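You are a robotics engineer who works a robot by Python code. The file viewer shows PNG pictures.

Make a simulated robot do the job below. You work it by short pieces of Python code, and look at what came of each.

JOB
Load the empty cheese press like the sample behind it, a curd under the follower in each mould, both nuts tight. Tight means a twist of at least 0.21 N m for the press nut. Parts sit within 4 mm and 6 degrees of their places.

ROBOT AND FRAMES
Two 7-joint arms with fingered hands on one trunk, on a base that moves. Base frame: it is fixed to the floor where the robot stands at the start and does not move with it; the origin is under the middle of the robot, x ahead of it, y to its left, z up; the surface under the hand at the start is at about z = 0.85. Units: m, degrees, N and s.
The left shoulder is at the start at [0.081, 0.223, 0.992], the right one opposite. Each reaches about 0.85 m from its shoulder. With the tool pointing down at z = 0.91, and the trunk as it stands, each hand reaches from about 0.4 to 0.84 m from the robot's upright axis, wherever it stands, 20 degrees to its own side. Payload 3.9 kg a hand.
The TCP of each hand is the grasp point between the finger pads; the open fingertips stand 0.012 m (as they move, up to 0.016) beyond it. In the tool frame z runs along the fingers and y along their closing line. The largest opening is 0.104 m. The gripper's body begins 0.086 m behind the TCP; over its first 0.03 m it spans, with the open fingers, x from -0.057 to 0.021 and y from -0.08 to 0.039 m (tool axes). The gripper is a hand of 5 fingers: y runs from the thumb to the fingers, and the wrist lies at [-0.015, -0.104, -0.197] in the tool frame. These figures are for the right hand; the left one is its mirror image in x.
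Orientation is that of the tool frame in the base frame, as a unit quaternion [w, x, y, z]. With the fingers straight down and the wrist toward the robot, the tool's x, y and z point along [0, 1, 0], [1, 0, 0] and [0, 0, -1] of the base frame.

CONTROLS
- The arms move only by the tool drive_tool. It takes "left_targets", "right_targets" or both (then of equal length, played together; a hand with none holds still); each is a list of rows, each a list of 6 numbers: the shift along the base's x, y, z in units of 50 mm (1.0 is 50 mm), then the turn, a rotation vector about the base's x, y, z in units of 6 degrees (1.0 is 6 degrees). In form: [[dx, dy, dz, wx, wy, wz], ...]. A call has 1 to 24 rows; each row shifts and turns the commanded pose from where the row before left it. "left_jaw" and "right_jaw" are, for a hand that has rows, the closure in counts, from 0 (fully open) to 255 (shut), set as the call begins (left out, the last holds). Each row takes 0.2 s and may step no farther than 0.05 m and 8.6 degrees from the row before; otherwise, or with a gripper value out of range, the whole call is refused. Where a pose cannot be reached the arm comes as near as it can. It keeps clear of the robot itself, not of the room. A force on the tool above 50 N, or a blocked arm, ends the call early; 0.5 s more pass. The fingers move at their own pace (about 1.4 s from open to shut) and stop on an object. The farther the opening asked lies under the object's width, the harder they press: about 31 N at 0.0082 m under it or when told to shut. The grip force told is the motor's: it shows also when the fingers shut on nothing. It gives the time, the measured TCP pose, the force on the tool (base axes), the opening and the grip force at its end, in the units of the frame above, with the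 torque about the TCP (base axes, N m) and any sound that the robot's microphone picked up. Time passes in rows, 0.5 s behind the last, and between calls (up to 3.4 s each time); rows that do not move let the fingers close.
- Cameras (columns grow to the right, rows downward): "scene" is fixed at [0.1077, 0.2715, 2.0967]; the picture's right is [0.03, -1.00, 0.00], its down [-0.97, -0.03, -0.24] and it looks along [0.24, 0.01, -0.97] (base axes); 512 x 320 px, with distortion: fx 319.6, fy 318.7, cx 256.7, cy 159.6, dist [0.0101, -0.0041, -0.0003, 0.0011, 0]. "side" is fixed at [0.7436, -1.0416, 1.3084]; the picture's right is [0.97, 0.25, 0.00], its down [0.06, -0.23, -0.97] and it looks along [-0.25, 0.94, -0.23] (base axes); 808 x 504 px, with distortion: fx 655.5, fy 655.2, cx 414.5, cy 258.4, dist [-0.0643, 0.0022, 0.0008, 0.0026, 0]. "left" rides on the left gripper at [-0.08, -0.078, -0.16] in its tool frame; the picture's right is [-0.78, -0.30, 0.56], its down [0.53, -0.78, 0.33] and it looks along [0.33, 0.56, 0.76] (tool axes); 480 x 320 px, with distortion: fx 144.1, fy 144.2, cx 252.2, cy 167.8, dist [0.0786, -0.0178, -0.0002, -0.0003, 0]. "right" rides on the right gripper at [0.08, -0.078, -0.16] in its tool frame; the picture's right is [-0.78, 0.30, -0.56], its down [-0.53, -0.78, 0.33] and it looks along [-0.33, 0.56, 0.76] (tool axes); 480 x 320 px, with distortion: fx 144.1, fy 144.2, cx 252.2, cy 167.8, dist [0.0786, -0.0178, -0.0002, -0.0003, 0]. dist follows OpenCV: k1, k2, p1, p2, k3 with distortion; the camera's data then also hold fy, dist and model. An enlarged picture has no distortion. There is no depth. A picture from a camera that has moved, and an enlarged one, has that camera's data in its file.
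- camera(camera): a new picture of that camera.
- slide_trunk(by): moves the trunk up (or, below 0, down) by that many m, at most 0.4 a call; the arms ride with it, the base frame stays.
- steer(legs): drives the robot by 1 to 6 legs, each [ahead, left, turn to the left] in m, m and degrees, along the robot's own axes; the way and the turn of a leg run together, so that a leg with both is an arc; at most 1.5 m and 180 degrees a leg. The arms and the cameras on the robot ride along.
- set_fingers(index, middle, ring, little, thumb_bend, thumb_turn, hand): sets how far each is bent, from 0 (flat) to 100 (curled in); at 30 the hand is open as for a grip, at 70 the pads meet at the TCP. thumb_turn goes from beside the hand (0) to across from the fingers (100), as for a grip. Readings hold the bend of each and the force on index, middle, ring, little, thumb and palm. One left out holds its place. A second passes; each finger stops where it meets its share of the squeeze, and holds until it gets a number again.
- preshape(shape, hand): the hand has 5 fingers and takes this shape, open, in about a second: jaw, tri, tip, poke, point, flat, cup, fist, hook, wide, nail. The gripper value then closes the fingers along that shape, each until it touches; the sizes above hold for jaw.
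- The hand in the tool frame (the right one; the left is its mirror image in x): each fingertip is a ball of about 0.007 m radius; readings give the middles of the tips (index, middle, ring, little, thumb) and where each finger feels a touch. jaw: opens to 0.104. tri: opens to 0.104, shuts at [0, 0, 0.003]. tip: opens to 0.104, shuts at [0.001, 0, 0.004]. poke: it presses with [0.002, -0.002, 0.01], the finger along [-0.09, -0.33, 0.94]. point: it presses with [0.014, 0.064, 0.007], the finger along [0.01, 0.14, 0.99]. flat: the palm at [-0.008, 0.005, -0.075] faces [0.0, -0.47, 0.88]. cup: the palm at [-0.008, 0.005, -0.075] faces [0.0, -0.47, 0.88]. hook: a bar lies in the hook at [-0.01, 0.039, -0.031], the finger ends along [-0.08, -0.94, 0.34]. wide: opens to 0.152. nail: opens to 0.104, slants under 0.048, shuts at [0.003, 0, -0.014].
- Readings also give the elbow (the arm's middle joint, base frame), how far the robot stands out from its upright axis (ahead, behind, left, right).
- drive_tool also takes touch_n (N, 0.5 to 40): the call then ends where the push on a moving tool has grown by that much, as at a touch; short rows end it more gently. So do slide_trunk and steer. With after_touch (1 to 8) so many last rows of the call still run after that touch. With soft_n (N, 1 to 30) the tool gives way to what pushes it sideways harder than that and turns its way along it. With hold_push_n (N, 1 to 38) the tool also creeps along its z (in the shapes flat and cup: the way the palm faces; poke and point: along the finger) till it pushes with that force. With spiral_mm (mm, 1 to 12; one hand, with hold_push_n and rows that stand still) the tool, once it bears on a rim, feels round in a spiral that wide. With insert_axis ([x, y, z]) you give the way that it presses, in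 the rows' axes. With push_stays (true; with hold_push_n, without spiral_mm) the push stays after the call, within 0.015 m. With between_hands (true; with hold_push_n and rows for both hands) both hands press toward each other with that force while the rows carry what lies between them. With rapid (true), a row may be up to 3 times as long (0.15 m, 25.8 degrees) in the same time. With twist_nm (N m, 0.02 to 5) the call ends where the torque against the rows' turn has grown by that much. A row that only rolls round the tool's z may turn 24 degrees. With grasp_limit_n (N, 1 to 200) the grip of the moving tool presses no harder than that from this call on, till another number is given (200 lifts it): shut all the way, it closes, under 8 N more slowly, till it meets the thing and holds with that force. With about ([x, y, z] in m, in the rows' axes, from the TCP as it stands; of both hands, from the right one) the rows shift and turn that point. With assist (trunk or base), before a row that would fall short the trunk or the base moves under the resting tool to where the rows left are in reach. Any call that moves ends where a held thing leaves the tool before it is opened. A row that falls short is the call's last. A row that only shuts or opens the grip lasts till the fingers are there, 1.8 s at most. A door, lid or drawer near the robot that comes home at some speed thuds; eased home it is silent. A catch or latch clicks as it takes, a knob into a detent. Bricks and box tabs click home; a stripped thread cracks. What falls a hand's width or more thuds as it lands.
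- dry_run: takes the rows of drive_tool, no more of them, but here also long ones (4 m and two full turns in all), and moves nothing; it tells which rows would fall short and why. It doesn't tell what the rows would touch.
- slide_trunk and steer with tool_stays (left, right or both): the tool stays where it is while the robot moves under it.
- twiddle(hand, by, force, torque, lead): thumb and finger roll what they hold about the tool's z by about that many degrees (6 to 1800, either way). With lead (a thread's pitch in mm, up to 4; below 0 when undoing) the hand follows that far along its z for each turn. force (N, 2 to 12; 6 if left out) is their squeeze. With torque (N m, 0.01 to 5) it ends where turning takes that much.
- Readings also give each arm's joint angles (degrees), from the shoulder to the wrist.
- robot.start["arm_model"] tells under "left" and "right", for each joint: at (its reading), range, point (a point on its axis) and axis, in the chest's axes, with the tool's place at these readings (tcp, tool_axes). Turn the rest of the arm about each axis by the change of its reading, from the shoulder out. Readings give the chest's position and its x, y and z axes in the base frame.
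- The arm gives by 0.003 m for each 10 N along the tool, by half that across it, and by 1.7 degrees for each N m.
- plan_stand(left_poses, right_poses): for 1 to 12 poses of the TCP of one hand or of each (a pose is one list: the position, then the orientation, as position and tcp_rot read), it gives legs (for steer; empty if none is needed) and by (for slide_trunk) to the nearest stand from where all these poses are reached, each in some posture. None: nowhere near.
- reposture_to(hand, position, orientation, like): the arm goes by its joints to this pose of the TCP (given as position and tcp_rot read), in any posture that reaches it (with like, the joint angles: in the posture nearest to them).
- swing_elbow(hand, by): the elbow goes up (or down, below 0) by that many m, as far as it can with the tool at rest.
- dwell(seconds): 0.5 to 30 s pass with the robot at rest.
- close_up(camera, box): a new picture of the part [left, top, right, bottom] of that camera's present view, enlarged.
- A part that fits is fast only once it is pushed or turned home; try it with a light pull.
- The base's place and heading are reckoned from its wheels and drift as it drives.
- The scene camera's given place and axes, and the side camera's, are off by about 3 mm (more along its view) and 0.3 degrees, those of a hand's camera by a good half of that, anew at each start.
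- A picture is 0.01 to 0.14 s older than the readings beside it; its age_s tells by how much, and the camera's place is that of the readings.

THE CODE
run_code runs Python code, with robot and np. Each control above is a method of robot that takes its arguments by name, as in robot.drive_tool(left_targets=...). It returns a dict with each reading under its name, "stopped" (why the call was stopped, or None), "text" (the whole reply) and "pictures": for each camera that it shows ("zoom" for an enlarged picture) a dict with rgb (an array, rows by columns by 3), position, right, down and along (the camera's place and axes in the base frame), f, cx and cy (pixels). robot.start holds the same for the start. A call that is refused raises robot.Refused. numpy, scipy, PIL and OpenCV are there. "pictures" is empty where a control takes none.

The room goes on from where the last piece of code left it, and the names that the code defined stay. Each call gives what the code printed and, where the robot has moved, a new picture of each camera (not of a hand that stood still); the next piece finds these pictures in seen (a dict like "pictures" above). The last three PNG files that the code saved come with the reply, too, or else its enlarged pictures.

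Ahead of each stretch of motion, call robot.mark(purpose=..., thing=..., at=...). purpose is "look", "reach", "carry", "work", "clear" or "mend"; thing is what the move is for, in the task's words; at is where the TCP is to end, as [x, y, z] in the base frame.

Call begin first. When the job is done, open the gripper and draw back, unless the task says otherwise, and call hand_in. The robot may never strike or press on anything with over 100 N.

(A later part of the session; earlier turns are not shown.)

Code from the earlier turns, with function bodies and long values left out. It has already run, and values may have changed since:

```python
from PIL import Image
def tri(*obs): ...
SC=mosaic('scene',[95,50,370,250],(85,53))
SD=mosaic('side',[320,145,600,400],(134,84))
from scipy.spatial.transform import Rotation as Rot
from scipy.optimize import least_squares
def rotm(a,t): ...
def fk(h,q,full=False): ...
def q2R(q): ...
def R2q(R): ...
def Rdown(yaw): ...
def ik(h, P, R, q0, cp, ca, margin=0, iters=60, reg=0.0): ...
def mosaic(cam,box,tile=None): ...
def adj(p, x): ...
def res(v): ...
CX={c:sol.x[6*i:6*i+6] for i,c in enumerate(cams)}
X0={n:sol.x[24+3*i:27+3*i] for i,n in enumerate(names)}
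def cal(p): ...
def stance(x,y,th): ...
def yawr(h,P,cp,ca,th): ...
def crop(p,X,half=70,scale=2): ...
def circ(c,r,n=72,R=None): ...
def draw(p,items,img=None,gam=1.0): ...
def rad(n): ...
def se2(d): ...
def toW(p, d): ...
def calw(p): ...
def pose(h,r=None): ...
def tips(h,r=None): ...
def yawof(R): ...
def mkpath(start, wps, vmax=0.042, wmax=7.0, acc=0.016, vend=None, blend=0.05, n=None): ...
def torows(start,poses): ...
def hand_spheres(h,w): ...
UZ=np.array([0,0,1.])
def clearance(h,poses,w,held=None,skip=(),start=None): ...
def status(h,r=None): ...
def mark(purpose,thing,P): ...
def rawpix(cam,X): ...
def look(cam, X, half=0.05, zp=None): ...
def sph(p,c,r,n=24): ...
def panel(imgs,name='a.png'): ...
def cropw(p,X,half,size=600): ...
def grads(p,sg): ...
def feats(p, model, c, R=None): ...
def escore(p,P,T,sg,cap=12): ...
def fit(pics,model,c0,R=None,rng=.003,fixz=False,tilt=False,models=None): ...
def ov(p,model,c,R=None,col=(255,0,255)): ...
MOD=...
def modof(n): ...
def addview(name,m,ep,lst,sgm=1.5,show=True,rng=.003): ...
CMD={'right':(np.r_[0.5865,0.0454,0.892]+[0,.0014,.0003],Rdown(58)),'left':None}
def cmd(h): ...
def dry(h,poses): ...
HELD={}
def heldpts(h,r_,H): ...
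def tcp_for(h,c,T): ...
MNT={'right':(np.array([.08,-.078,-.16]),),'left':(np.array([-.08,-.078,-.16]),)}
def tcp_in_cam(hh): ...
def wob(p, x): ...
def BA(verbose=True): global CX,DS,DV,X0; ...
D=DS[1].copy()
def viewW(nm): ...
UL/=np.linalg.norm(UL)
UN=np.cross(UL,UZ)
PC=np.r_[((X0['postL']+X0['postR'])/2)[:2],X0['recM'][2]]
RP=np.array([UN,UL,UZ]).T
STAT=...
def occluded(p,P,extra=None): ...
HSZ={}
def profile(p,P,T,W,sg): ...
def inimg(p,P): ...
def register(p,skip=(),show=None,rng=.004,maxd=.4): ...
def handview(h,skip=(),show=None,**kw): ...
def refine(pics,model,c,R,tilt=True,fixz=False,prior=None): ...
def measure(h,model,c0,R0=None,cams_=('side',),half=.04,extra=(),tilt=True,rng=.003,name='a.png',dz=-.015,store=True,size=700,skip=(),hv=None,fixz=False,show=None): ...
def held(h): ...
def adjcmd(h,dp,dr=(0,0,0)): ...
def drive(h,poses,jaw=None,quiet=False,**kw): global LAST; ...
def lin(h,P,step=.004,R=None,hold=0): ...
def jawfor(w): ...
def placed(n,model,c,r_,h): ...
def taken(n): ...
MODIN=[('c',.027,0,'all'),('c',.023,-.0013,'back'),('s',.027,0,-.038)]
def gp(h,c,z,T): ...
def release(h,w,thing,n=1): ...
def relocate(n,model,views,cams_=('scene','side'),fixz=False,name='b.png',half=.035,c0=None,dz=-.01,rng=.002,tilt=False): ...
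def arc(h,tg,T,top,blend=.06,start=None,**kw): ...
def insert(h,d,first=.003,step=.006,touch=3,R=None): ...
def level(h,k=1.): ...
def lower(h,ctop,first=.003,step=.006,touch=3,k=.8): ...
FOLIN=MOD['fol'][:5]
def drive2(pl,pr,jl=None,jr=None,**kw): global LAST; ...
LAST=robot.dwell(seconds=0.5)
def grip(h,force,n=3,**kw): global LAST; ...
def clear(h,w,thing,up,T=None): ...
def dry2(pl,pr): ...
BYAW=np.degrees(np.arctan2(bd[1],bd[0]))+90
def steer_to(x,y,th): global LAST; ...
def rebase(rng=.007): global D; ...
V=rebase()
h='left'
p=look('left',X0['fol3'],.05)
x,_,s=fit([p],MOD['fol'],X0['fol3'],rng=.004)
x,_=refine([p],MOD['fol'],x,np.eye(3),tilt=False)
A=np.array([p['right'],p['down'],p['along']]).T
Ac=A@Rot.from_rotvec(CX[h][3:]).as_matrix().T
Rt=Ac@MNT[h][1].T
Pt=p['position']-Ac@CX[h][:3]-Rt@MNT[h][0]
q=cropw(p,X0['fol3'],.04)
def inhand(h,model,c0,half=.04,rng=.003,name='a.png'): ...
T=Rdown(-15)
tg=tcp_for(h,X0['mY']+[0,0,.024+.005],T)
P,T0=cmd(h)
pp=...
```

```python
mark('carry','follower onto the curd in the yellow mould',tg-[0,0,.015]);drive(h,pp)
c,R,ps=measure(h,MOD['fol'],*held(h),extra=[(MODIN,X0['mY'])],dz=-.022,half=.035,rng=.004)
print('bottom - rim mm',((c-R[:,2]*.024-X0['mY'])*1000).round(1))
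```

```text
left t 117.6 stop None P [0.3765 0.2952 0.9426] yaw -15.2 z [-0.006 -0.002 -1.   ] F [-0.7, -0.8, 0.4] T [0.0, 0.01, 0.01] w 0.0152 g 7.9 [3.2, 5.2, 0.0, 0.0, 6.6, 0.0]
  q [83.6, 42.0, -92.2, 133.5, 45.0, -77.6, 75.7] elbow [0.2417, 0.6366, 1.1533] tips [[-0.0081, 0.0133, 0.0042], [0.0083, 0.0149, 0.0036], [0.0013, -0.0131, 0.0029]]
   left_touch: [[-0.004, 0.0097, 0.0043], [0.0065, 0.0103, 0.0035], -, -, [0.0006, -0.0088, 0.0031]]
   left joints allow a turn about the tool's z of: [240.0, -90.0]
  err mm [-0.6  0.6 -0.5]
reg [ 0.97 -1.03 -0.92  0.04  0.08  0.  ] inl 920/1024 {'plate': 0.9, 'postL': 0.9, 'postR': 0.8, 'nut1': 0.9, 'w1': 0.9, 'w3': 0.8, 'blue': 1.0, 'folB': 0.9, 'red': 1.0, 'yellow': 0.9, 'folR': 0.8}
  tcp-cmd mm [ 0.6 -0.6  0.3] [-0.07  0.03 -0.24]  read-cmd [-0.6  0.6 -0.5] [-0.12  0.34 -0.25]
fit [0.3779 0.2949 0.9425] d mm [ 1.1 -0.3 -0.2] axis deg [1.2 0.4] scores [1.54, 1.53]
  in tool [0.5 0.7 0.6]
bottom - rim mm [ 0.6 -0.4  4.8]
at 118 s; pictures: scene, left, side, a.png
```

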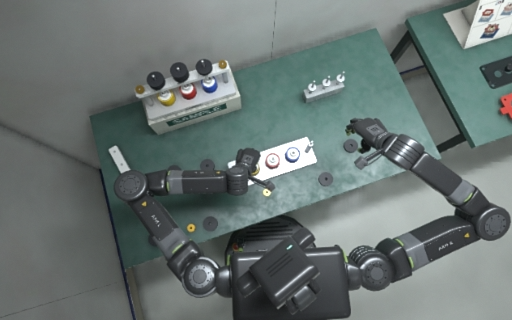

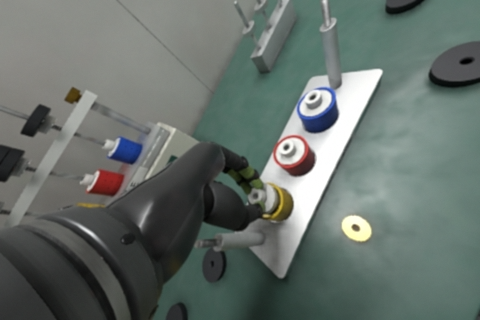

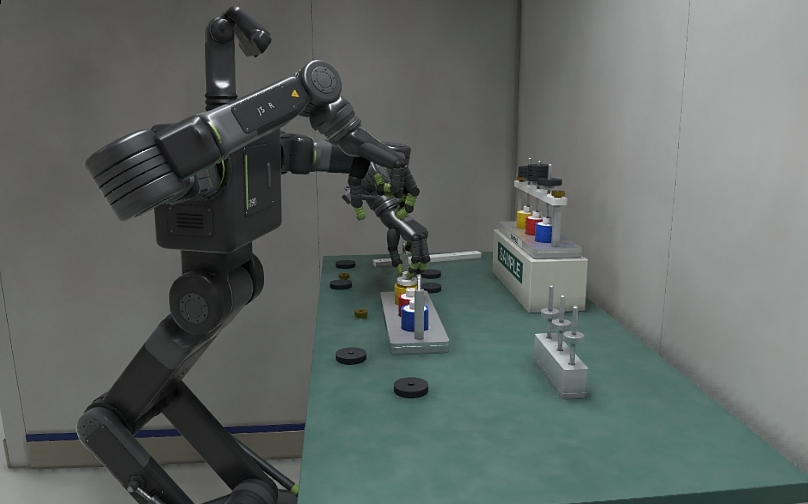

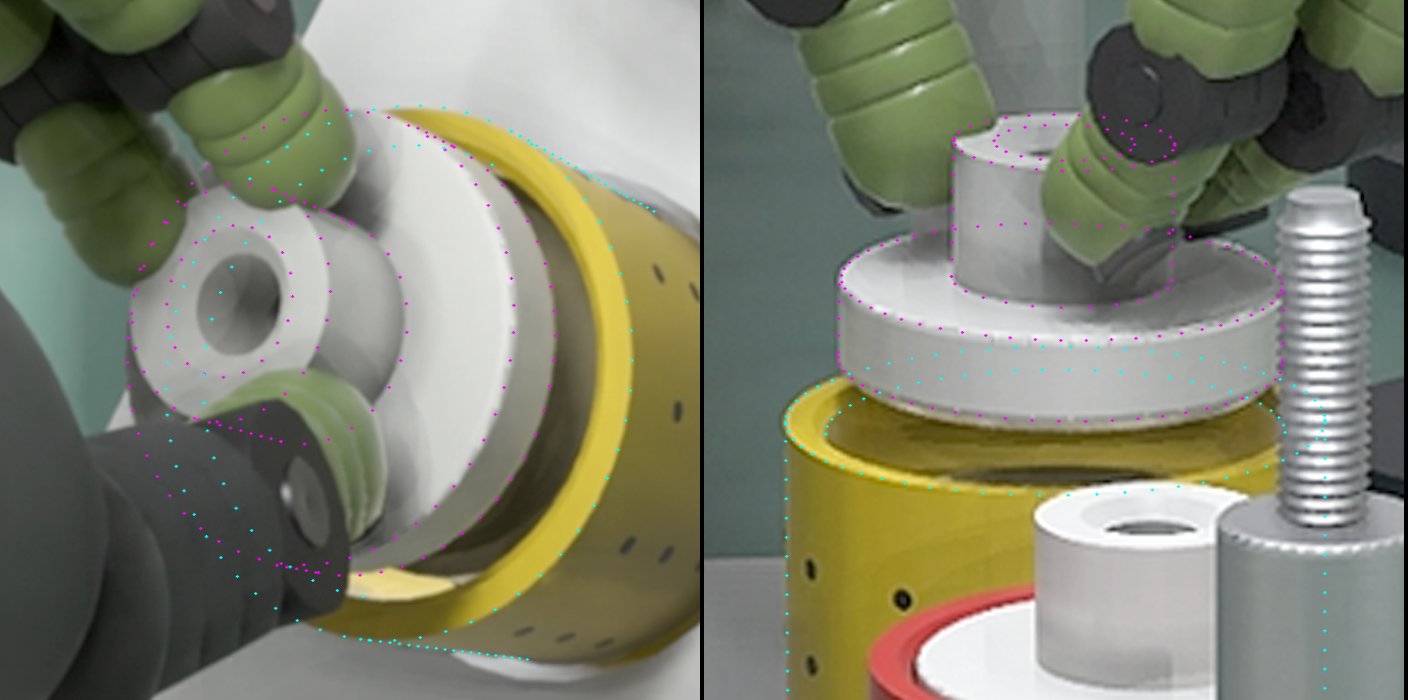

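```python
lower(h,X0['mY']+[0,0,.024-.0115],touch=2.5,step=.004,k=.9)
c,R,ps=measure(h,FOLIN,*held(h),extra=[(MODIN,X0['mY'])],dz=-.016,half=.035)
print('bottom - rim mm',((c-R[:,2]*.024-X0['mY'])*1000).round(1))
# bar model: x across, y along, origin at the middle of the top face
def barmodel(hw=.016,hl=.161,H=.014,rh=.006,sides=True):
    m=[('l',[s*hw,-hl+.006,0],[s*hw,hl-.006,0],70) for s in(1,-1)]+[('l',[-hw+.005,s*hl,0],[hw-.005,s*hl,0],10) for s in(1,-1)]
    for y in(-.145,-.082,0,.082,.145):
        a=np.linspace(0,2*np.pi,17)
        for a0,a1 in zip(a[:-1],a[1:]):
            am=(a0+a1)/2;p=np.array([rh*np.cos(am),y+rh*np.sin(am),0]);m.append(('l',p,p+1e-4*np.array([-np.sin(am),np.cos(am),0]),1))
    return m
RB=rotm(UZ,np.radians(BYAW-180));BC=(X0['bar0']+X0['bar4'])/2
c0=cal(SC);sd=cal(SD)
ims=[]
for X in(X0['bar0'],X0['bar2'],X0['bar4']):
    q=cropw(c0,X,.03,450);ims.append(draw(q,[ov(q,barmodel(),BC,RB)],gam=1))
q=cropw(sd,X0['bar0'],.03,450);ims.append(draw(q,[ov(q,barmodel(),BC,RB),ov(q,barmodel()[:4],BC-[0,0,.014],RB,(0,255,255))]))
panel(ims,'b.png')
```

```text
left t 119.4 stop None P [0.3742 0.2938 0.928 ] yaw -15.3 z [ 0.017  0.008 -1.   ] F [0.7, -0.1, 0.8] T [0.02, 0.0, -0.01] w 0.0136 g 8.1 [3.5, 5.2, 0.0, 0.1, 6.6, 0.0]
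  q [81.5, 41.6, -93.8, 133.8, 40.2, -77.9, 76.8] elbow [0.2362, 0.6354, 1.139] tips [[-0.0081, 0.0133, 0.0042], [0.0083, 0.0149, 0.0036], [0.0004, -0.0141, 0.0031]]
   left_touch: [[-0.0049, 0.0096, 0.0035], [0.0065, 0.0108, 0.0045], -, -, [-0.0003, -0.0093, 0.0027]]
   left joints allow a turn about the tool's z of: [240.0, -90.0]
  err mm [-1.8 -1.1  1.2]
reg [0.2  0.76 0.25 0.04 0.03 0.04] inl 873/963 {'plate': 0.9, 'postL': 0.9, 'postR': 0.9, 'nut1': 0.9, 'w1': 0.9, 'w3': 0.9, 'blue': 1.0, 'folB': 0.9, 'red': 1.0, 'yellow': 1.0, 'folR': 0.8}
  tcp-cmd mm [-0. -1.  2.] [ 0.16 -0.1  -0.23]  read-cmd [-1.8 -1.1  1.2] [ 0.1   0.11 -0.34]
fit [0.3764 0.2947 0.9276] d mm [-0.4 -0.4  1.4] axis deg [-0.3 -0.6] scores [1.39, 1.56]
  in tool [-0.1  0.5 -0.8]
bottom - rim mm [ -0.3  -0.2 -10.1]
at 119 s; pictures: scene, left, side, a.png, b.png
```

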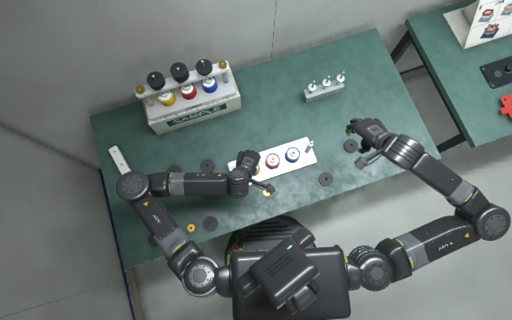

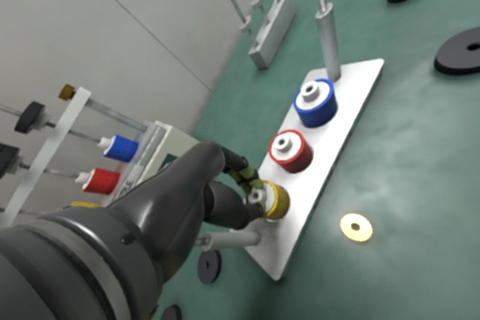

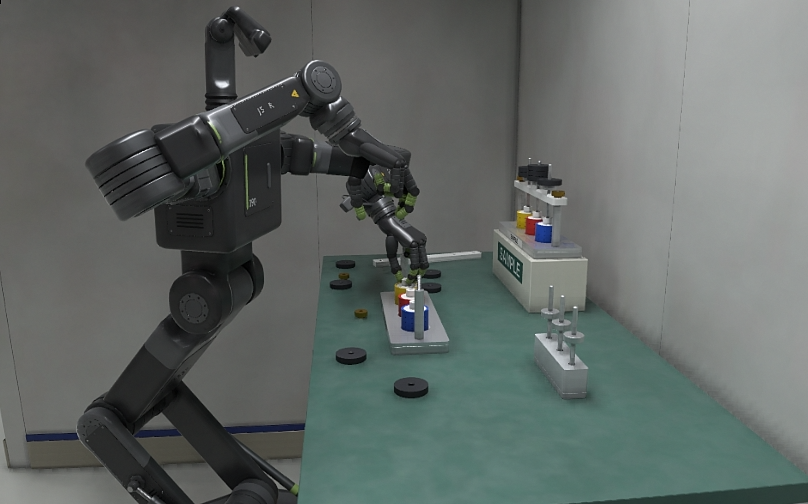

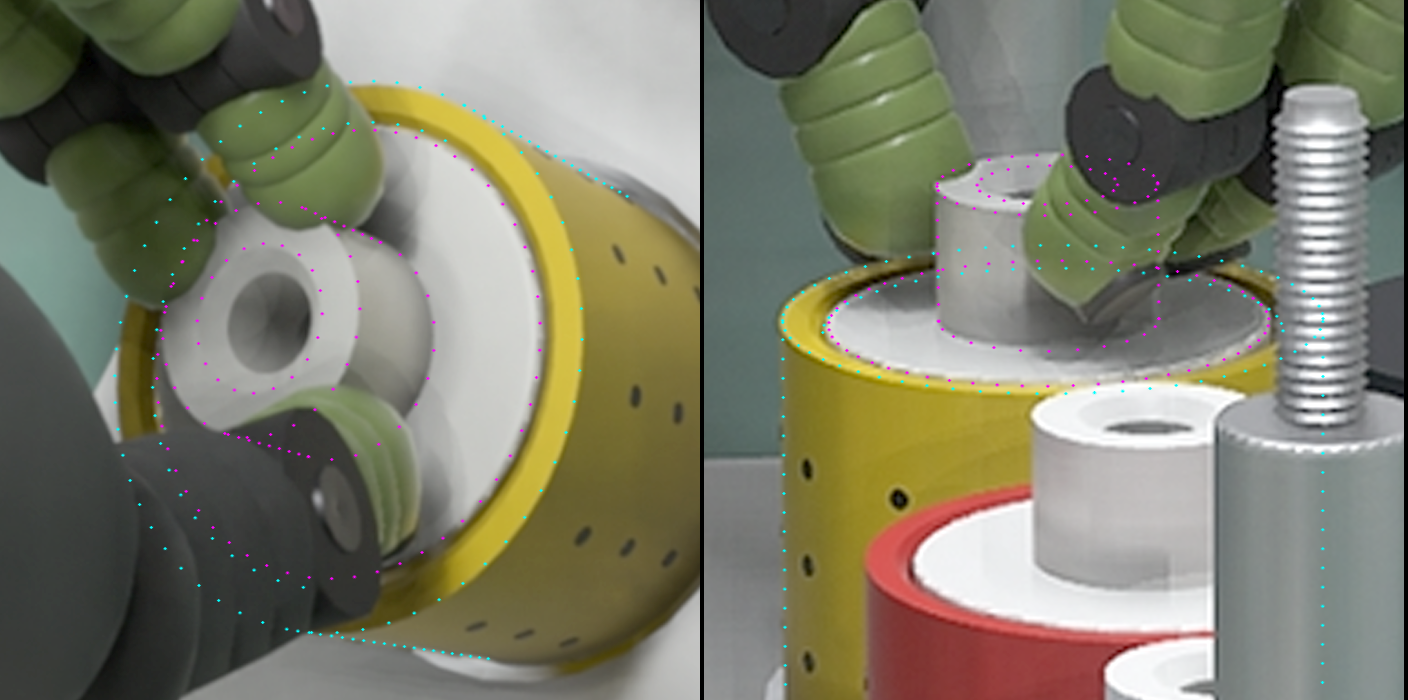

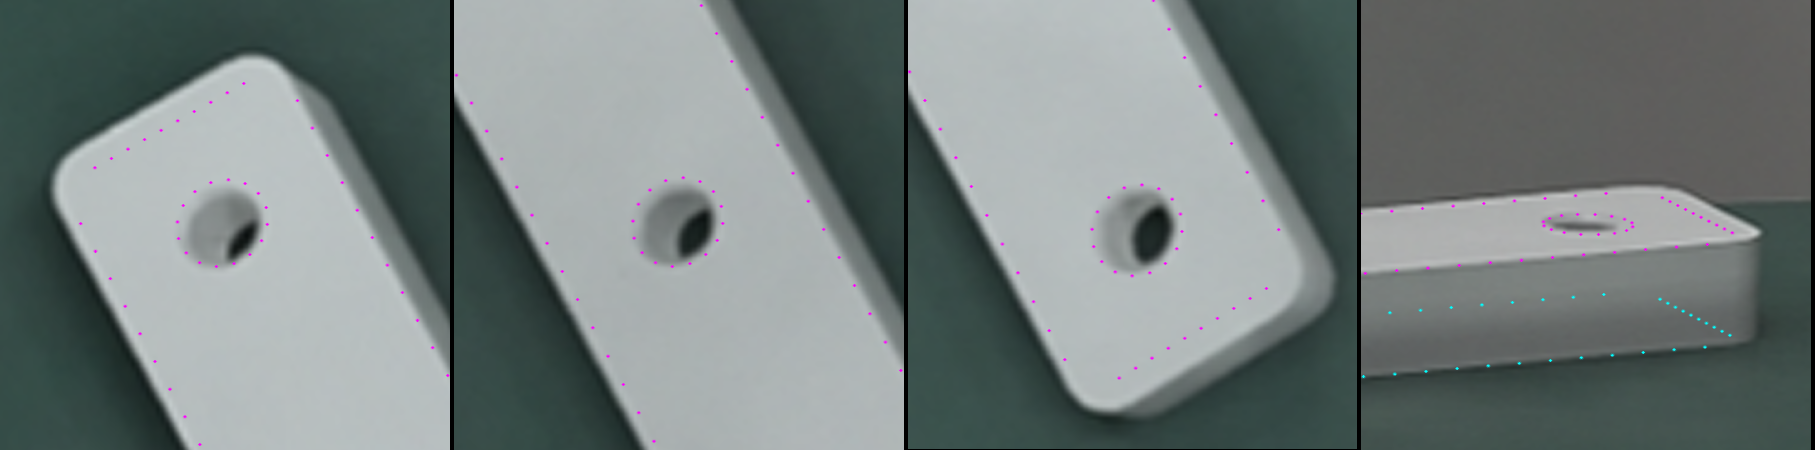

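```python
X0['fY']=c.copy();placed('folY',FOLIN,c,.011,'left');STAT['yellow']=([MODIN[0],MODIN[2]],STAT['yellow'][1],np.eye(3))
adjcmd('left',(-.2,-.7,1.0))
BARM=barmodel(.017,.164,rh=.0055)
BC,RB=refine([c0,sd],BARM,BC,RB,tilt=False);print(BC,yawof(RB));BYAW=(yawof(RB)+90)%180;print(BYAW)
def ikpath(h,poses,q=None):
    R,t=se2(D);cp=np.array(LAST['chest position']);ca=np.array(LAST['chest axes']);q=q if q is not None else LAST[h+'_joint angles'];out=[]
    for P,T in poses:
        q,e=ik(h,R@P+t,R@T,q,cp,ca,margin=1);out.append(np.r_[q,e*1000])
    return np.array(out)
for yw in(BYAW,BYAW-180):
    T=Rdown(yw);tg=gp(h,BC,.8648,T);P,T0=cmd(h)
    pp=mkpath((P,T0),[(np.r_[P[:2],1.05],T0),(np.r_[tg[:2],1.02],Rdown(-15+.85*(yw+15))),(tg+[0,0,.03],T),(tg,T)],blend=.07,wmax=8.3)
    print(yw,len(pp),clearance(h,pp,.035,skip=('folY','yellow','table')))
    seq=[pp[4],pp[len(pp)//2],pp[-3],pp[-1],(tg+[0,0,.1],T),(np.r_[.36,.55,1.05],Rdown((yw+21)/2)),(np.r_[PC[:2],1.05],Rdown(21)),(np.r_[PC[:2],.98],Rdown(21))]
    dry(h,seq);print(ikpath(h,seq).round(0))
```

```text
[0.3122 0.7666 0.8658] 34.381813351920286
124.38181335192029
124.38181335192029 24 [('postL', (0.0191, 0, 18)), ('postLsh', (0.0249, 0, 17)), ('red', (0.0325, 0, 5)), ('folR', (0.0402, 0, 5))]
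dry 8 every row is in reach
[[  95.   48.  -82.  137.   62.  -88.   78.    0.]
 [  94.   78.  -84.  134.   60. -107.  103.    0.]
 [  79.   76.  -94.   95.   62. -103.  140.    0.]
 [  77.   75.  -95.   94.   61. -100.  141.    0.]
 [  87.   78.  -89.   98.   63. -114.  135.    0.]
 [ 115.   62. -105.  127.   73. -112.  126.    0.]
 [ 110.   14.  -96.  115.   72.  -97.  116.    0.]
 [ 104.   12. -103.  116.   64.  -94.  121.    0.]]
-55.618186648079714 20 [('postL', (0.0193, 0, 18)), ('postLsh', (0.0253, 0, 17)), ('red', (0.0329, 0, 5)), ('folR', (0.0403, 0, 5))]
dry 8 every row is in reach
[[  97.   58.  -84.  137.   69.  -74.   57.    0.]
 [  93.   96.  -85.  114.  109.  -63.  -28.    0.]
 [  84.   88. -102.   72.  136.  -67.  -92.    0.]
 [  81.   86. -104.   71.  139.  -65.  -95.    0.]
 [  93.   91.  -97.   76.  128.  -78.  -82.    0.]
 [  98.   89.  -84.  125.   87.  -64.   16.    0.]
 [ 100.   14.  -87.  115.   66. -107.  112.    0.]
 [  94.   14.  -94.  116.   57. -103.  116.    0.]]
at 119 s; pictures: scene, side
```

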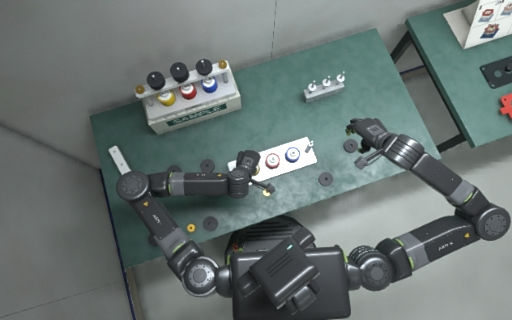

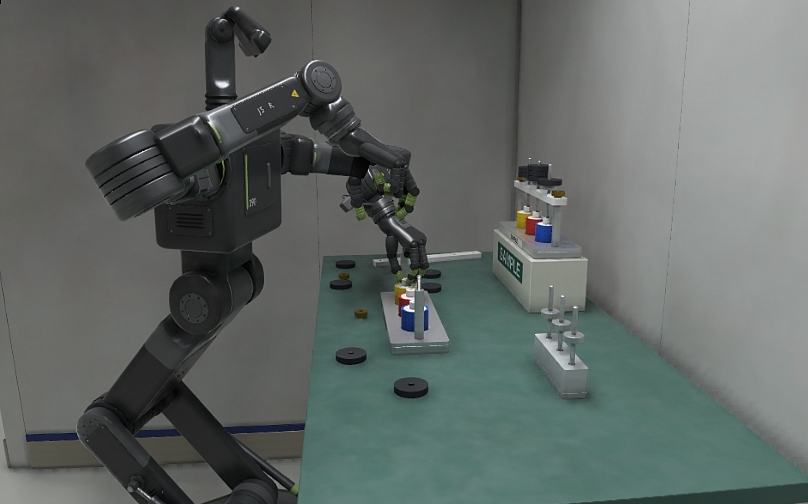

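```python
release(h,.024,'follower in the yellow mould')
T=Rdown(BYAW-180);tg=np.r_[(BC+T[:,1]*.001)[:2],.8652];P,T0=cmd(h)
pp=mkpath((P,T0),[(np.r_[P[:2],1.05],T0),(np.r_[tg[:2],1.0],T),(tg,T)],blend=.07)
print(clearance(h,pp,.035,skip=('folY','yellow','table')));dry(h,pp)
mark('reach','cross bar',tg);drive(h,pp,jaw=jawfor(.056))
hv=handview(h,maxd=.5)
x,Rb=refine([hv],BARM,BC,RB,tilt=False,fixz=True);print('bar',(x-BC)*1000,yawof(Rb));Pt,Rt=hv['tcp'];print('bar in tool',Rt.T@(BC-Pt)*1000)
q=cropw(hv,BC,.06,800);panel([draw(q,[ov(q,BARM,x,Rb)],gam=.7)])
```

```text
opened 0.0256 [0.0, 0.0, 0.1, 0.1, 0.0, 0.1] [0.0, -0.1, 0.1] []
[('postL', (0.019, 0, 18)), ('postLsh', (0.0248, 0, 17)), ('red', (0.0324, 0, 5)), ('folR', (0.0401, 0, 5))]
dry 20 every row is in reach
left t 126.1 stop None P [0.3113 0.7665 0.864 ] yaw -55.8 z [-0.001  0.002 -1.   ] F [0.4, -0.3, 0.7] T [-0.03, 0.01, 0.0] w 0.0541 g 0.2 [0.1, 0.1, 0.0, 0.0, 0.1, 0.0]
  q [68.5, 86.4, -90.2, 71.5, 136.9, -64.7, -94.4] elbow [0.0102, 0.7382, 1.1758] tips [[-0.0087, 0.0355, 0.0043], [0.0086, 0.0335, 0.0041], [-0.0002, -0.0356, 0.0035]]
   left joints allow a turn about the tool's z of: [100.0, -50.0]
  err mm [-1.5  0.8 -1.2]
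reg [-0.2  -0.23  0.1  -0.    0.12 -0.06] inl 202/240 {'w3': 0.9, 'w4': 0.8}
  tcp-cmd mm [ 0.6 -0.8  0.4] [-0.15 -0.17 -0.32]  read-cmd [-1.5  0.8 -1.2] [ 0.11  0.03 -0.16]
bar [-0.5165  0.0744  0.0083] 34.36732095189874
bar in tool [-0.0491 -2.0129 -0.2212]
at 126 s; pictures: scene, left, side, a.png
```

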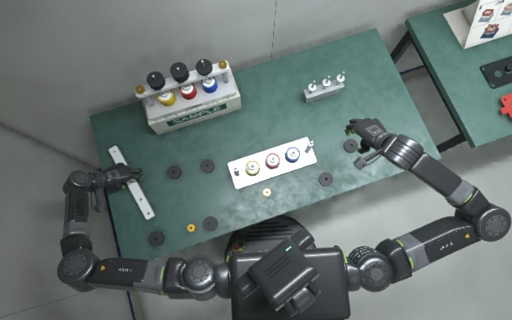

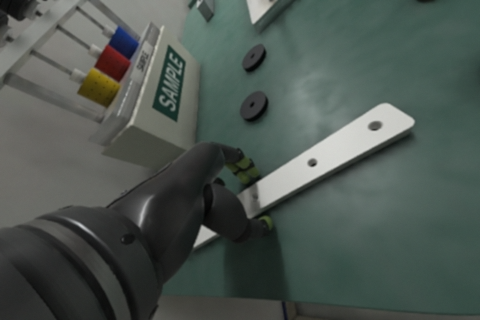

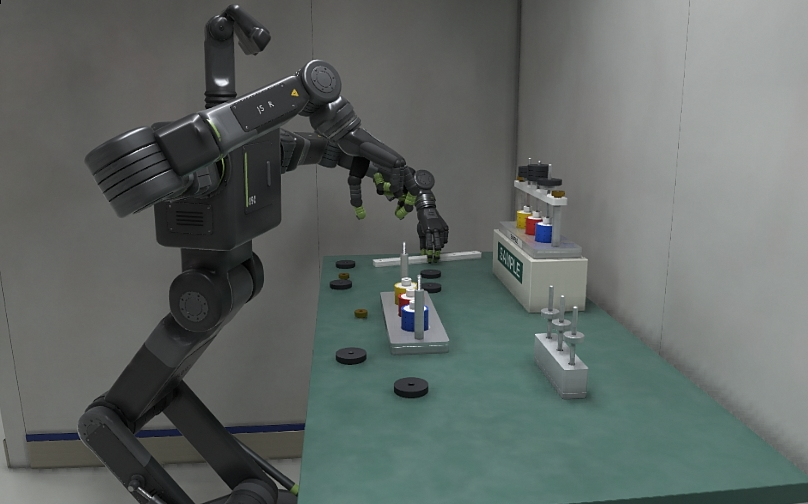

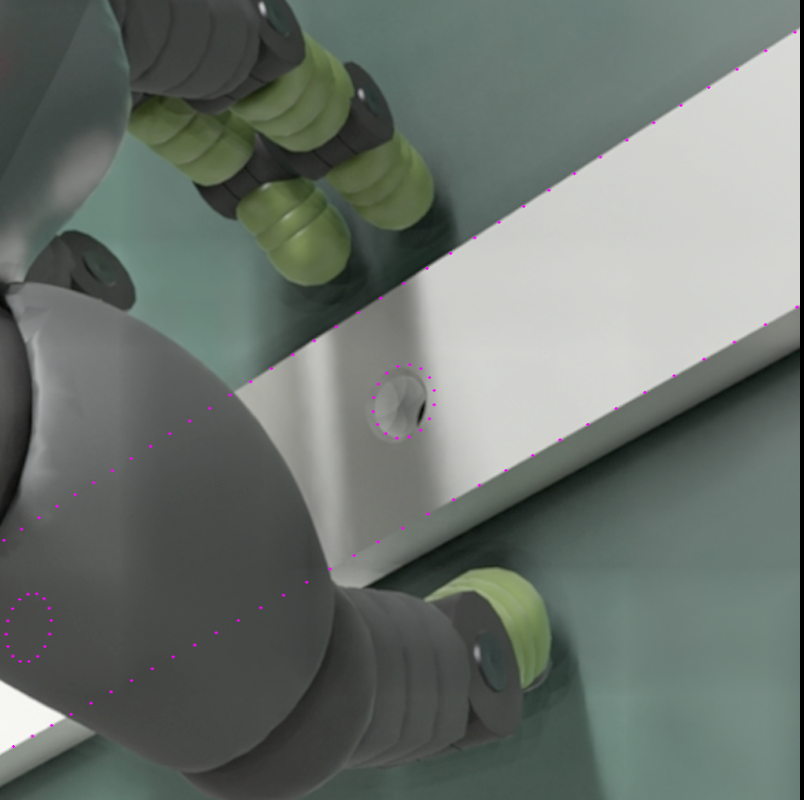

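```python
P,T0=cmd(h);drive(h,[(P-[0,0,.0007],T0)]*4,jaw=255,grasp_limit_n=22)
P,T0=cmd(h);HELD[h]=(T0.T@(BC-P),T0.T@RB);HSZ.pop(h,None)
mark('carry','cross bar onto the two posts',np.r_[PC[:2],.983])
drive(h,mkpath((P,T0),[(P+[0,0,.07],T0)],acc=.008,vend=.012)+[(P+[0,0,.07],T0)]*0)
def barfit(h,name='a.png',hv=None,cams_=('scene','side')):
    c,R=held(h) if h else BARPOSE
    ps=[hv or handview(h,maxd=.5)] if h else []
    if 'scene' in cams_:ps.append(look('scene',c,.18))
    if 'side' in cams_:ps.append(look('side',c,.18 if abs(R[:,1]@UL)<.9 else .07))
    best=None
    for yw in np.arange(-2,2.1,.5):
        for pit in np.arange(-2,2.1,1.):
            Q=rotm(UZ,np.radians(yw))@rotm(R[:,0],np.radians(pit))@R;FT=[feats(p,BARM,c,Q) for p in ps]
            for a in np.arange(-3,3.1,1)*1e-3:
                for b in(-.002,0,.002):
                    d=a*R[:,0]+b*UZ;s=sum(escore(p,P_+d,T_,3.) for p,(P_,T_) in zip(ps,FT))
                    if best is None or s>best[0]:best=(s,c+d,Q)
    c,R=refine(ps,BARM,best[1],best[2]);c,R=refine(ps,BARM,c,R)
    print('bar',c,'yaw %.2f'%yawof(R),'pitch %.2f roll %.2f'%(np.degrees(R[2,1]),np.degrees(R[2,0])),[round(float(escore(p,*feats(p,BARM,c,R),1.6)),2) for p in ps])
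    if h:P,T=cmd(h);HELD[h]=(T.T@(c-P),T.T@R);print('  in tool',HELD[h][0]*1000)
    rows=[]
    for p in ps:
        rows.append(np.hstack([draw(q,[ov(q,BARM,c,R)],gam=.8)[:398,:398] for q in [cropw(p,c+R[:,1]*y,.03,400) for y in(-.145,-.082,0,.145)]]))
    Image.fromarray(np.vstack(rows)).save(name);return c,R,ps
c,R,ps=barfit(h)
```

```text
left t 128.3 stop None P [0.3108 0.7664 0.8636] yaw -55.8 z [-0.001  0.002 -1.   ] F [-0.1, 1.1, 1.2] T [0.01, 0.0, -0.05] w 0.027 g 22.0 [9.8, 9.9, 0.0, 0.0, 20.2, 0.1]
  q [68.4, 86.5, -90.2, 71.5, 136.9, -64.6, -94.4] elbow [0.0102, 0.7382, 1.1758] tips [[-0.009, 0.0204, 0.0041], [0.0084, 0.0206, 0.0041], [0.0002, -0.0235, 0.0032]]
   left_mean force: [0.24, 0.65, 0.99]
   left_touch: [[-0.0089, 0.0143, 0.005], [0.0091, 0.0149, 0.0036], -, -, [0.0005, -0.0195, 0.0039]]
   right_mean force: [0.15, 0.16, -0.08]
   left joints allow a turn about the tool's z of: [100.0, -50.0]
  err mm [-2.   0.7 -0.9]
left t 129.9 stop None P [0.3118 0.7657 0.9344] yaw -55.8 z [ 0.  0. -1.] F [0.1, -0.5, -1.3] T [0.0, -0.01, -0.06] w 0.0268 g 22.0 [10.1, 9.6, 0.0, 0.1, 19.5, 0.0]
  q [73.5, 90.3, -83.2, 75.8, 130.5, -72.8, -85.4] elbow [-0.0054, 0.7394, 1.1901] tips [[-0.009, 0.0204, 0.0041], [0.0084, 0.0206, 0.0041], [-0.0001, -0.0227, 0.003]]
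   left_touch: [[-0.0092, 0.0144, 0.004], [0.0089, 0.0149, 0.0038], -, -, [0.0003, -0.0188, 0.0032]]
   left joints allow a turn about the tool's z of: [110.0, -220.0]
  err mm [-1.  -0.  -0.1]
reg [-0.05 -1.37 -1.32  0.2   0.06 -0.09] inl 368/447 {'plate': 1.0, 'nut2': 1.0, 'w3': 0.8, 'w4': 0.7, 'w5': 0.9, 'w6': 0.6}
  tcp-cmd mm [ 0.6 -1.5  0.7] [-0.01 -0.22 -0.29]  read-cmd [-1.  -0.  -0.1] [ 0.    0.   -0.16]
bar [0.3116 0.767  0.9354] yaw 34.57 pitch -1.15 roll 0.02 [1.45, 1.95, 1.78]
  in tool [-0.2146 -1.6573 -0.9347]
at 130 s; pictures: scene, left, side, a.png
```

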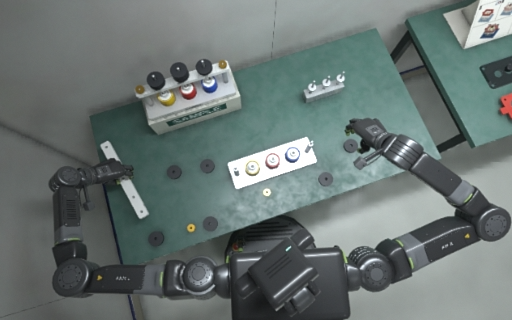

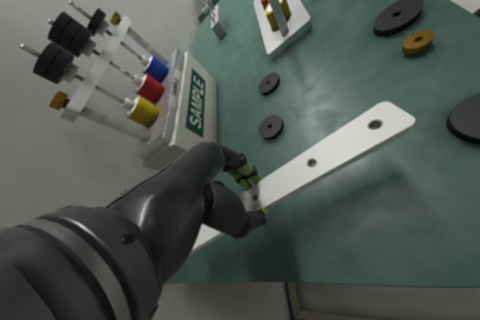

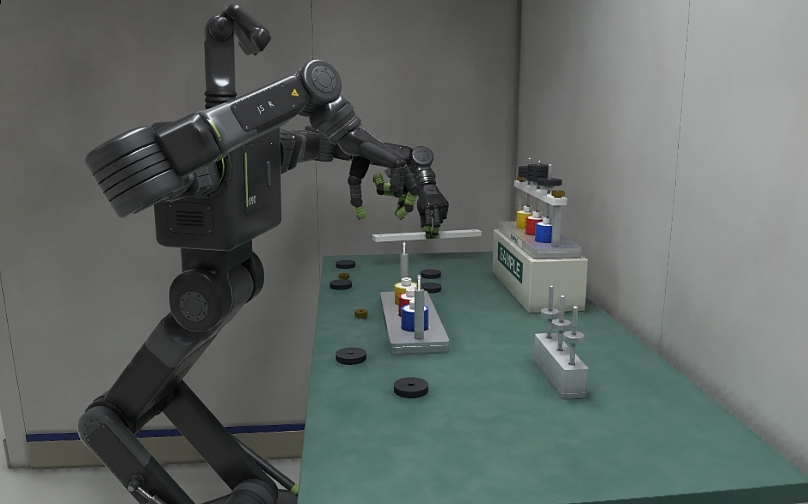

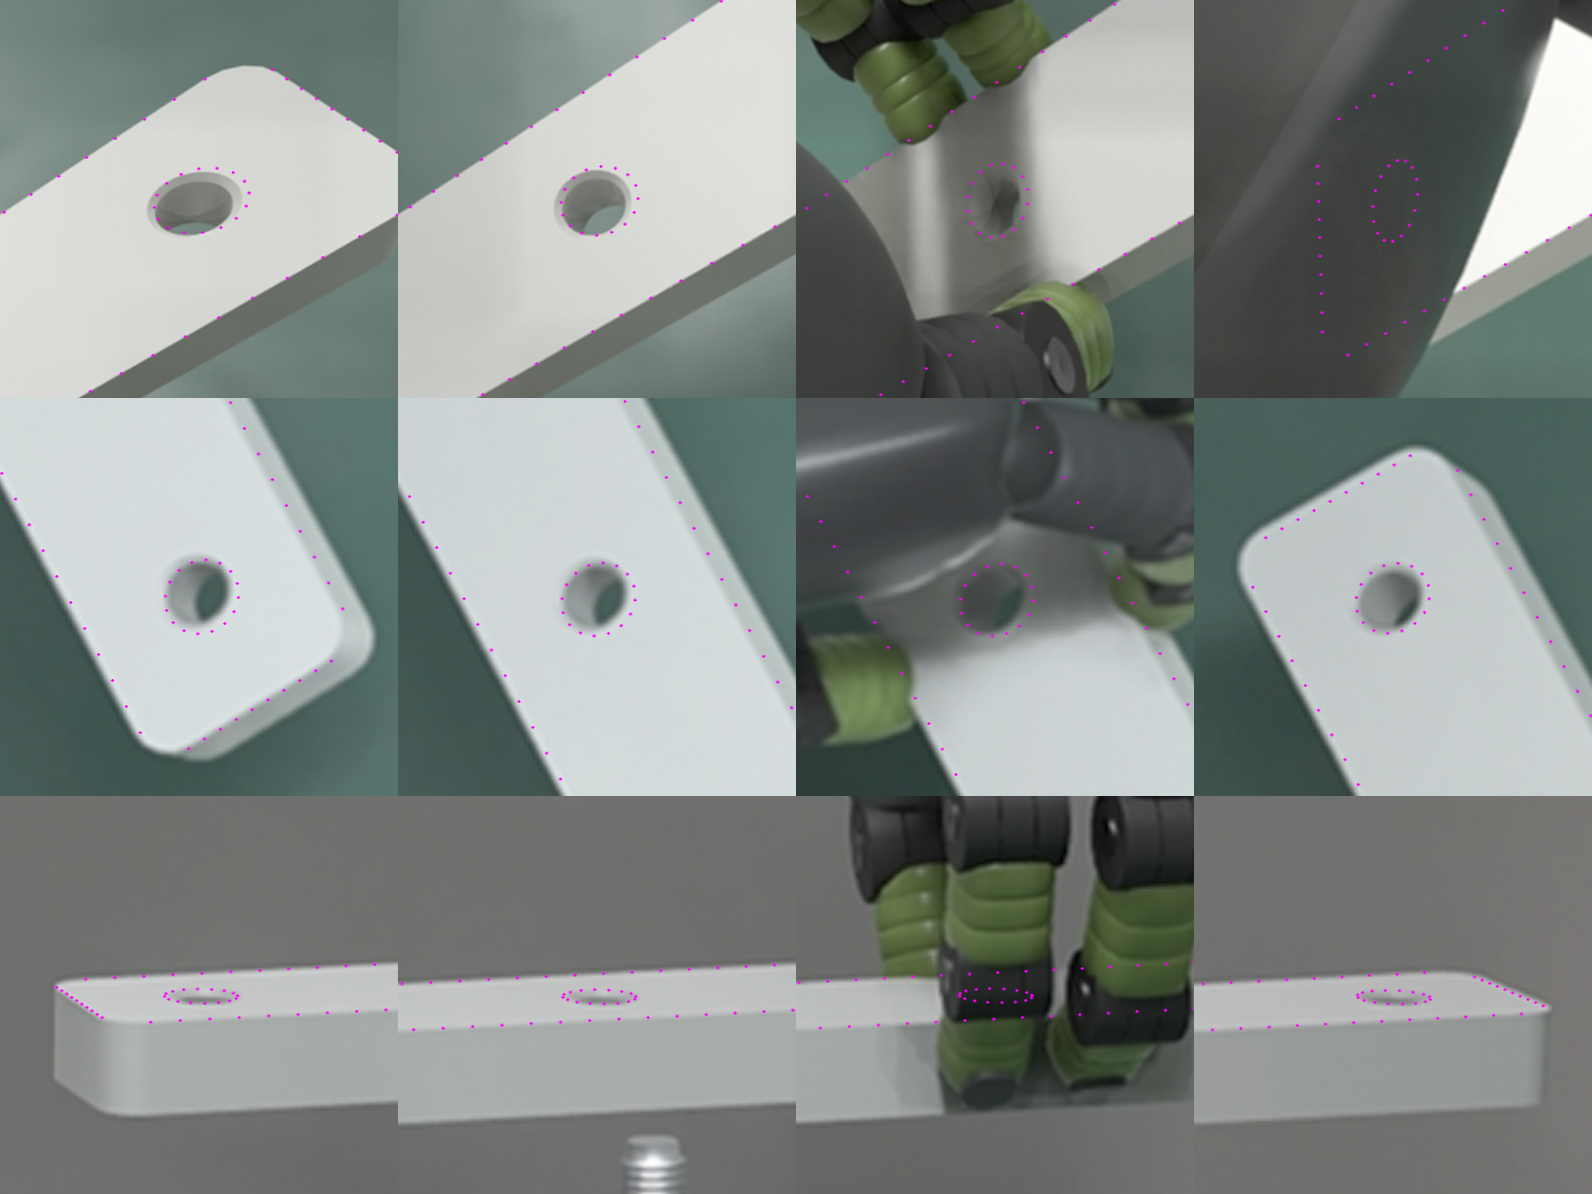

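```python
BARM=barmodel(.017,.165,rh=.0056)
c,R=refine(ps,BARM,c,R);P,T0=cmd(h);HELD[h]=(T0.T@(c-P),T0.T@R)
def pose_for(h,c,R):
    T=R@HELD[h][1].T;return np.asarray(c)-T@HELD[h][0],T
tg,T=pose_for(h,np.r_[PC[:2],.9972+.014+.006],RP)
print(yawof(T),T[:,2])
pp=mkpath((P,T0),[(np.r_[(P-.02*UL-.01*UN)[:2],1.03],None),(np.r_[(PC+.1*UL)[:2],1.065],None),(np.r_[tg[:2],1.06],T),(tg,T)],blend=.06,vmax=.036,acc=.012)
hp=np.array([HELD[h][0]+HELD[h][1]@np.array([x,y,z]) for x in(-.017,0,.017) for y in np.linspace(-.165,.165,34) for z in(0,-.014)])
print(clearance(h,pp,.022,hp,skip=('table',)));dry(h,pp)
```

```text
20.78052139767194 [-0.008   0.0188 -0.9998]
[('postL', (0.006, 20, 166)), ('postR', (0.0061, 20, 108)), ('postRsh', (0.0337, 20, 108)), ('postLsh', (0.0338, 20, 166))]
dry 22 every row is in reach
at 130 s; pictures: scene, side
```

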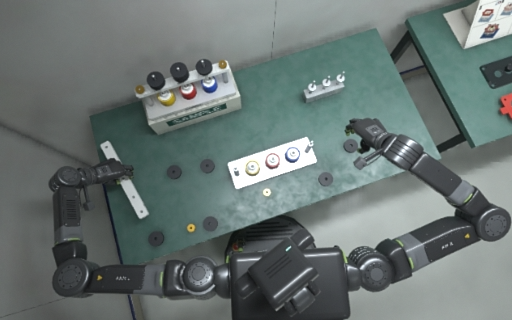

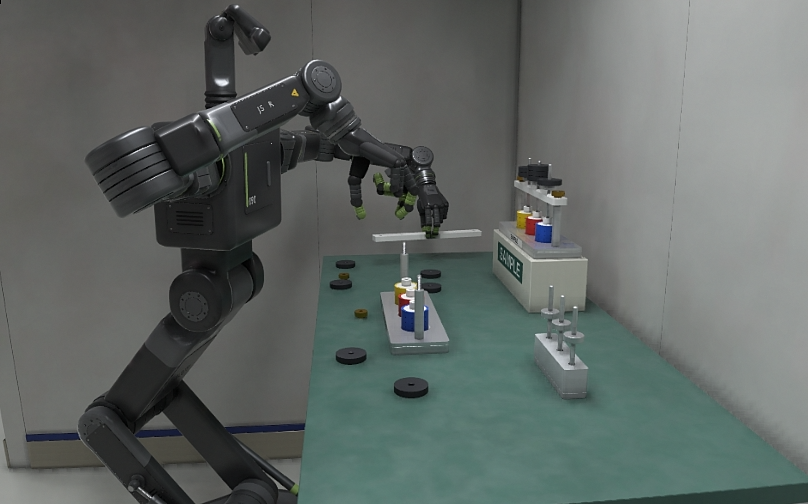

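```python
tg=tg+[0,0,.002];pp=mkpath((P,T0),[(np.r_[(P-.02*UL-.01*UN)[:2],1.03],None),(np.r_[(PC+.1*UL)[:2],1.065],None),(np.r_[tg[:2],1.06],T),(tg,T)],blend=.06,vmax=.036,acc=.012)
drive(h,pp)
c,R,ps=barfit(h)
def holes(c,R):
    for nm,y in(('postL',.145),('postR',-.145)):
        d=c+R@[0,y,-.014]-X0[nm];print(nm,'n %.1f l %.1f z %.1f'%(d@UN*1e3,d@UL*1e3,d[2]*1e3))
holes(c,R)
```

```text
left t 135.4 stop None P [0.4082 0.2165 1.0161] yaw 20.8 z [-0.01   0.017 -1.   ] F [0.3, 0.2, -2.2] T [-0.03, -0.02, 0.02] w 0.0268 g 22.0 [10.1, 9.6, 0.0, 0.0, 19.5, 0.0]
  q [102.8, 12.8, -96.2, 115.4, 66.0, -99.7, 115.9] elbow [0.3185, 0.4933, 1.2539] tips [[-0.009, 0.0204, 0.0041], [0.0084, 0.0206, 0.0041], [-0.0001, -0.0227, 0.003]]
   left_touch: [[-0.0093, 0.0144, 0.0034], [0.0093, 0.0149, 0.0039], -, -, [0.0, -0.019, 0.0031]]
   left joints allow a turn about the tool's z of: [260.0, -90.0]
  err mm [-0.3 -2.3 -2.2]
reg [ 0.8   0.47 -1.64  0.05  0.01  0.03] inl 743/1105 {'plate': 0.6, 'postR': 0.3, 'nut1': 1.0, 'w1': 1.0, 'pl1': 0.9, 'pl2': 0.6, 'blue': 0.8, 'folB': 0.7, 'red': 0.6, 'yellow': 0.9, 'folR': 0.6, 'folY': 0.4}
  tcp-cmd mm [-0.3 -0.5 -1.3] [ 0.19 -0.04 -0.14]  read-cmd [-0.3 -2.3 -2.2] [-0.11  0.13  0.03]
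bar [0.4046 0.2183 1.0173] yaw 111.12 pitch -0.28 roll -0.16 [1.7, 1.09, 2.09]
  in tool [ 0.8704 -3.7353  1.094 ]
postL n -2.5 l 0.2 z 5.3
postR n -1.7 l -0.1 z 6.8
at 135 s; pictures: scene, left, side, a.png
```

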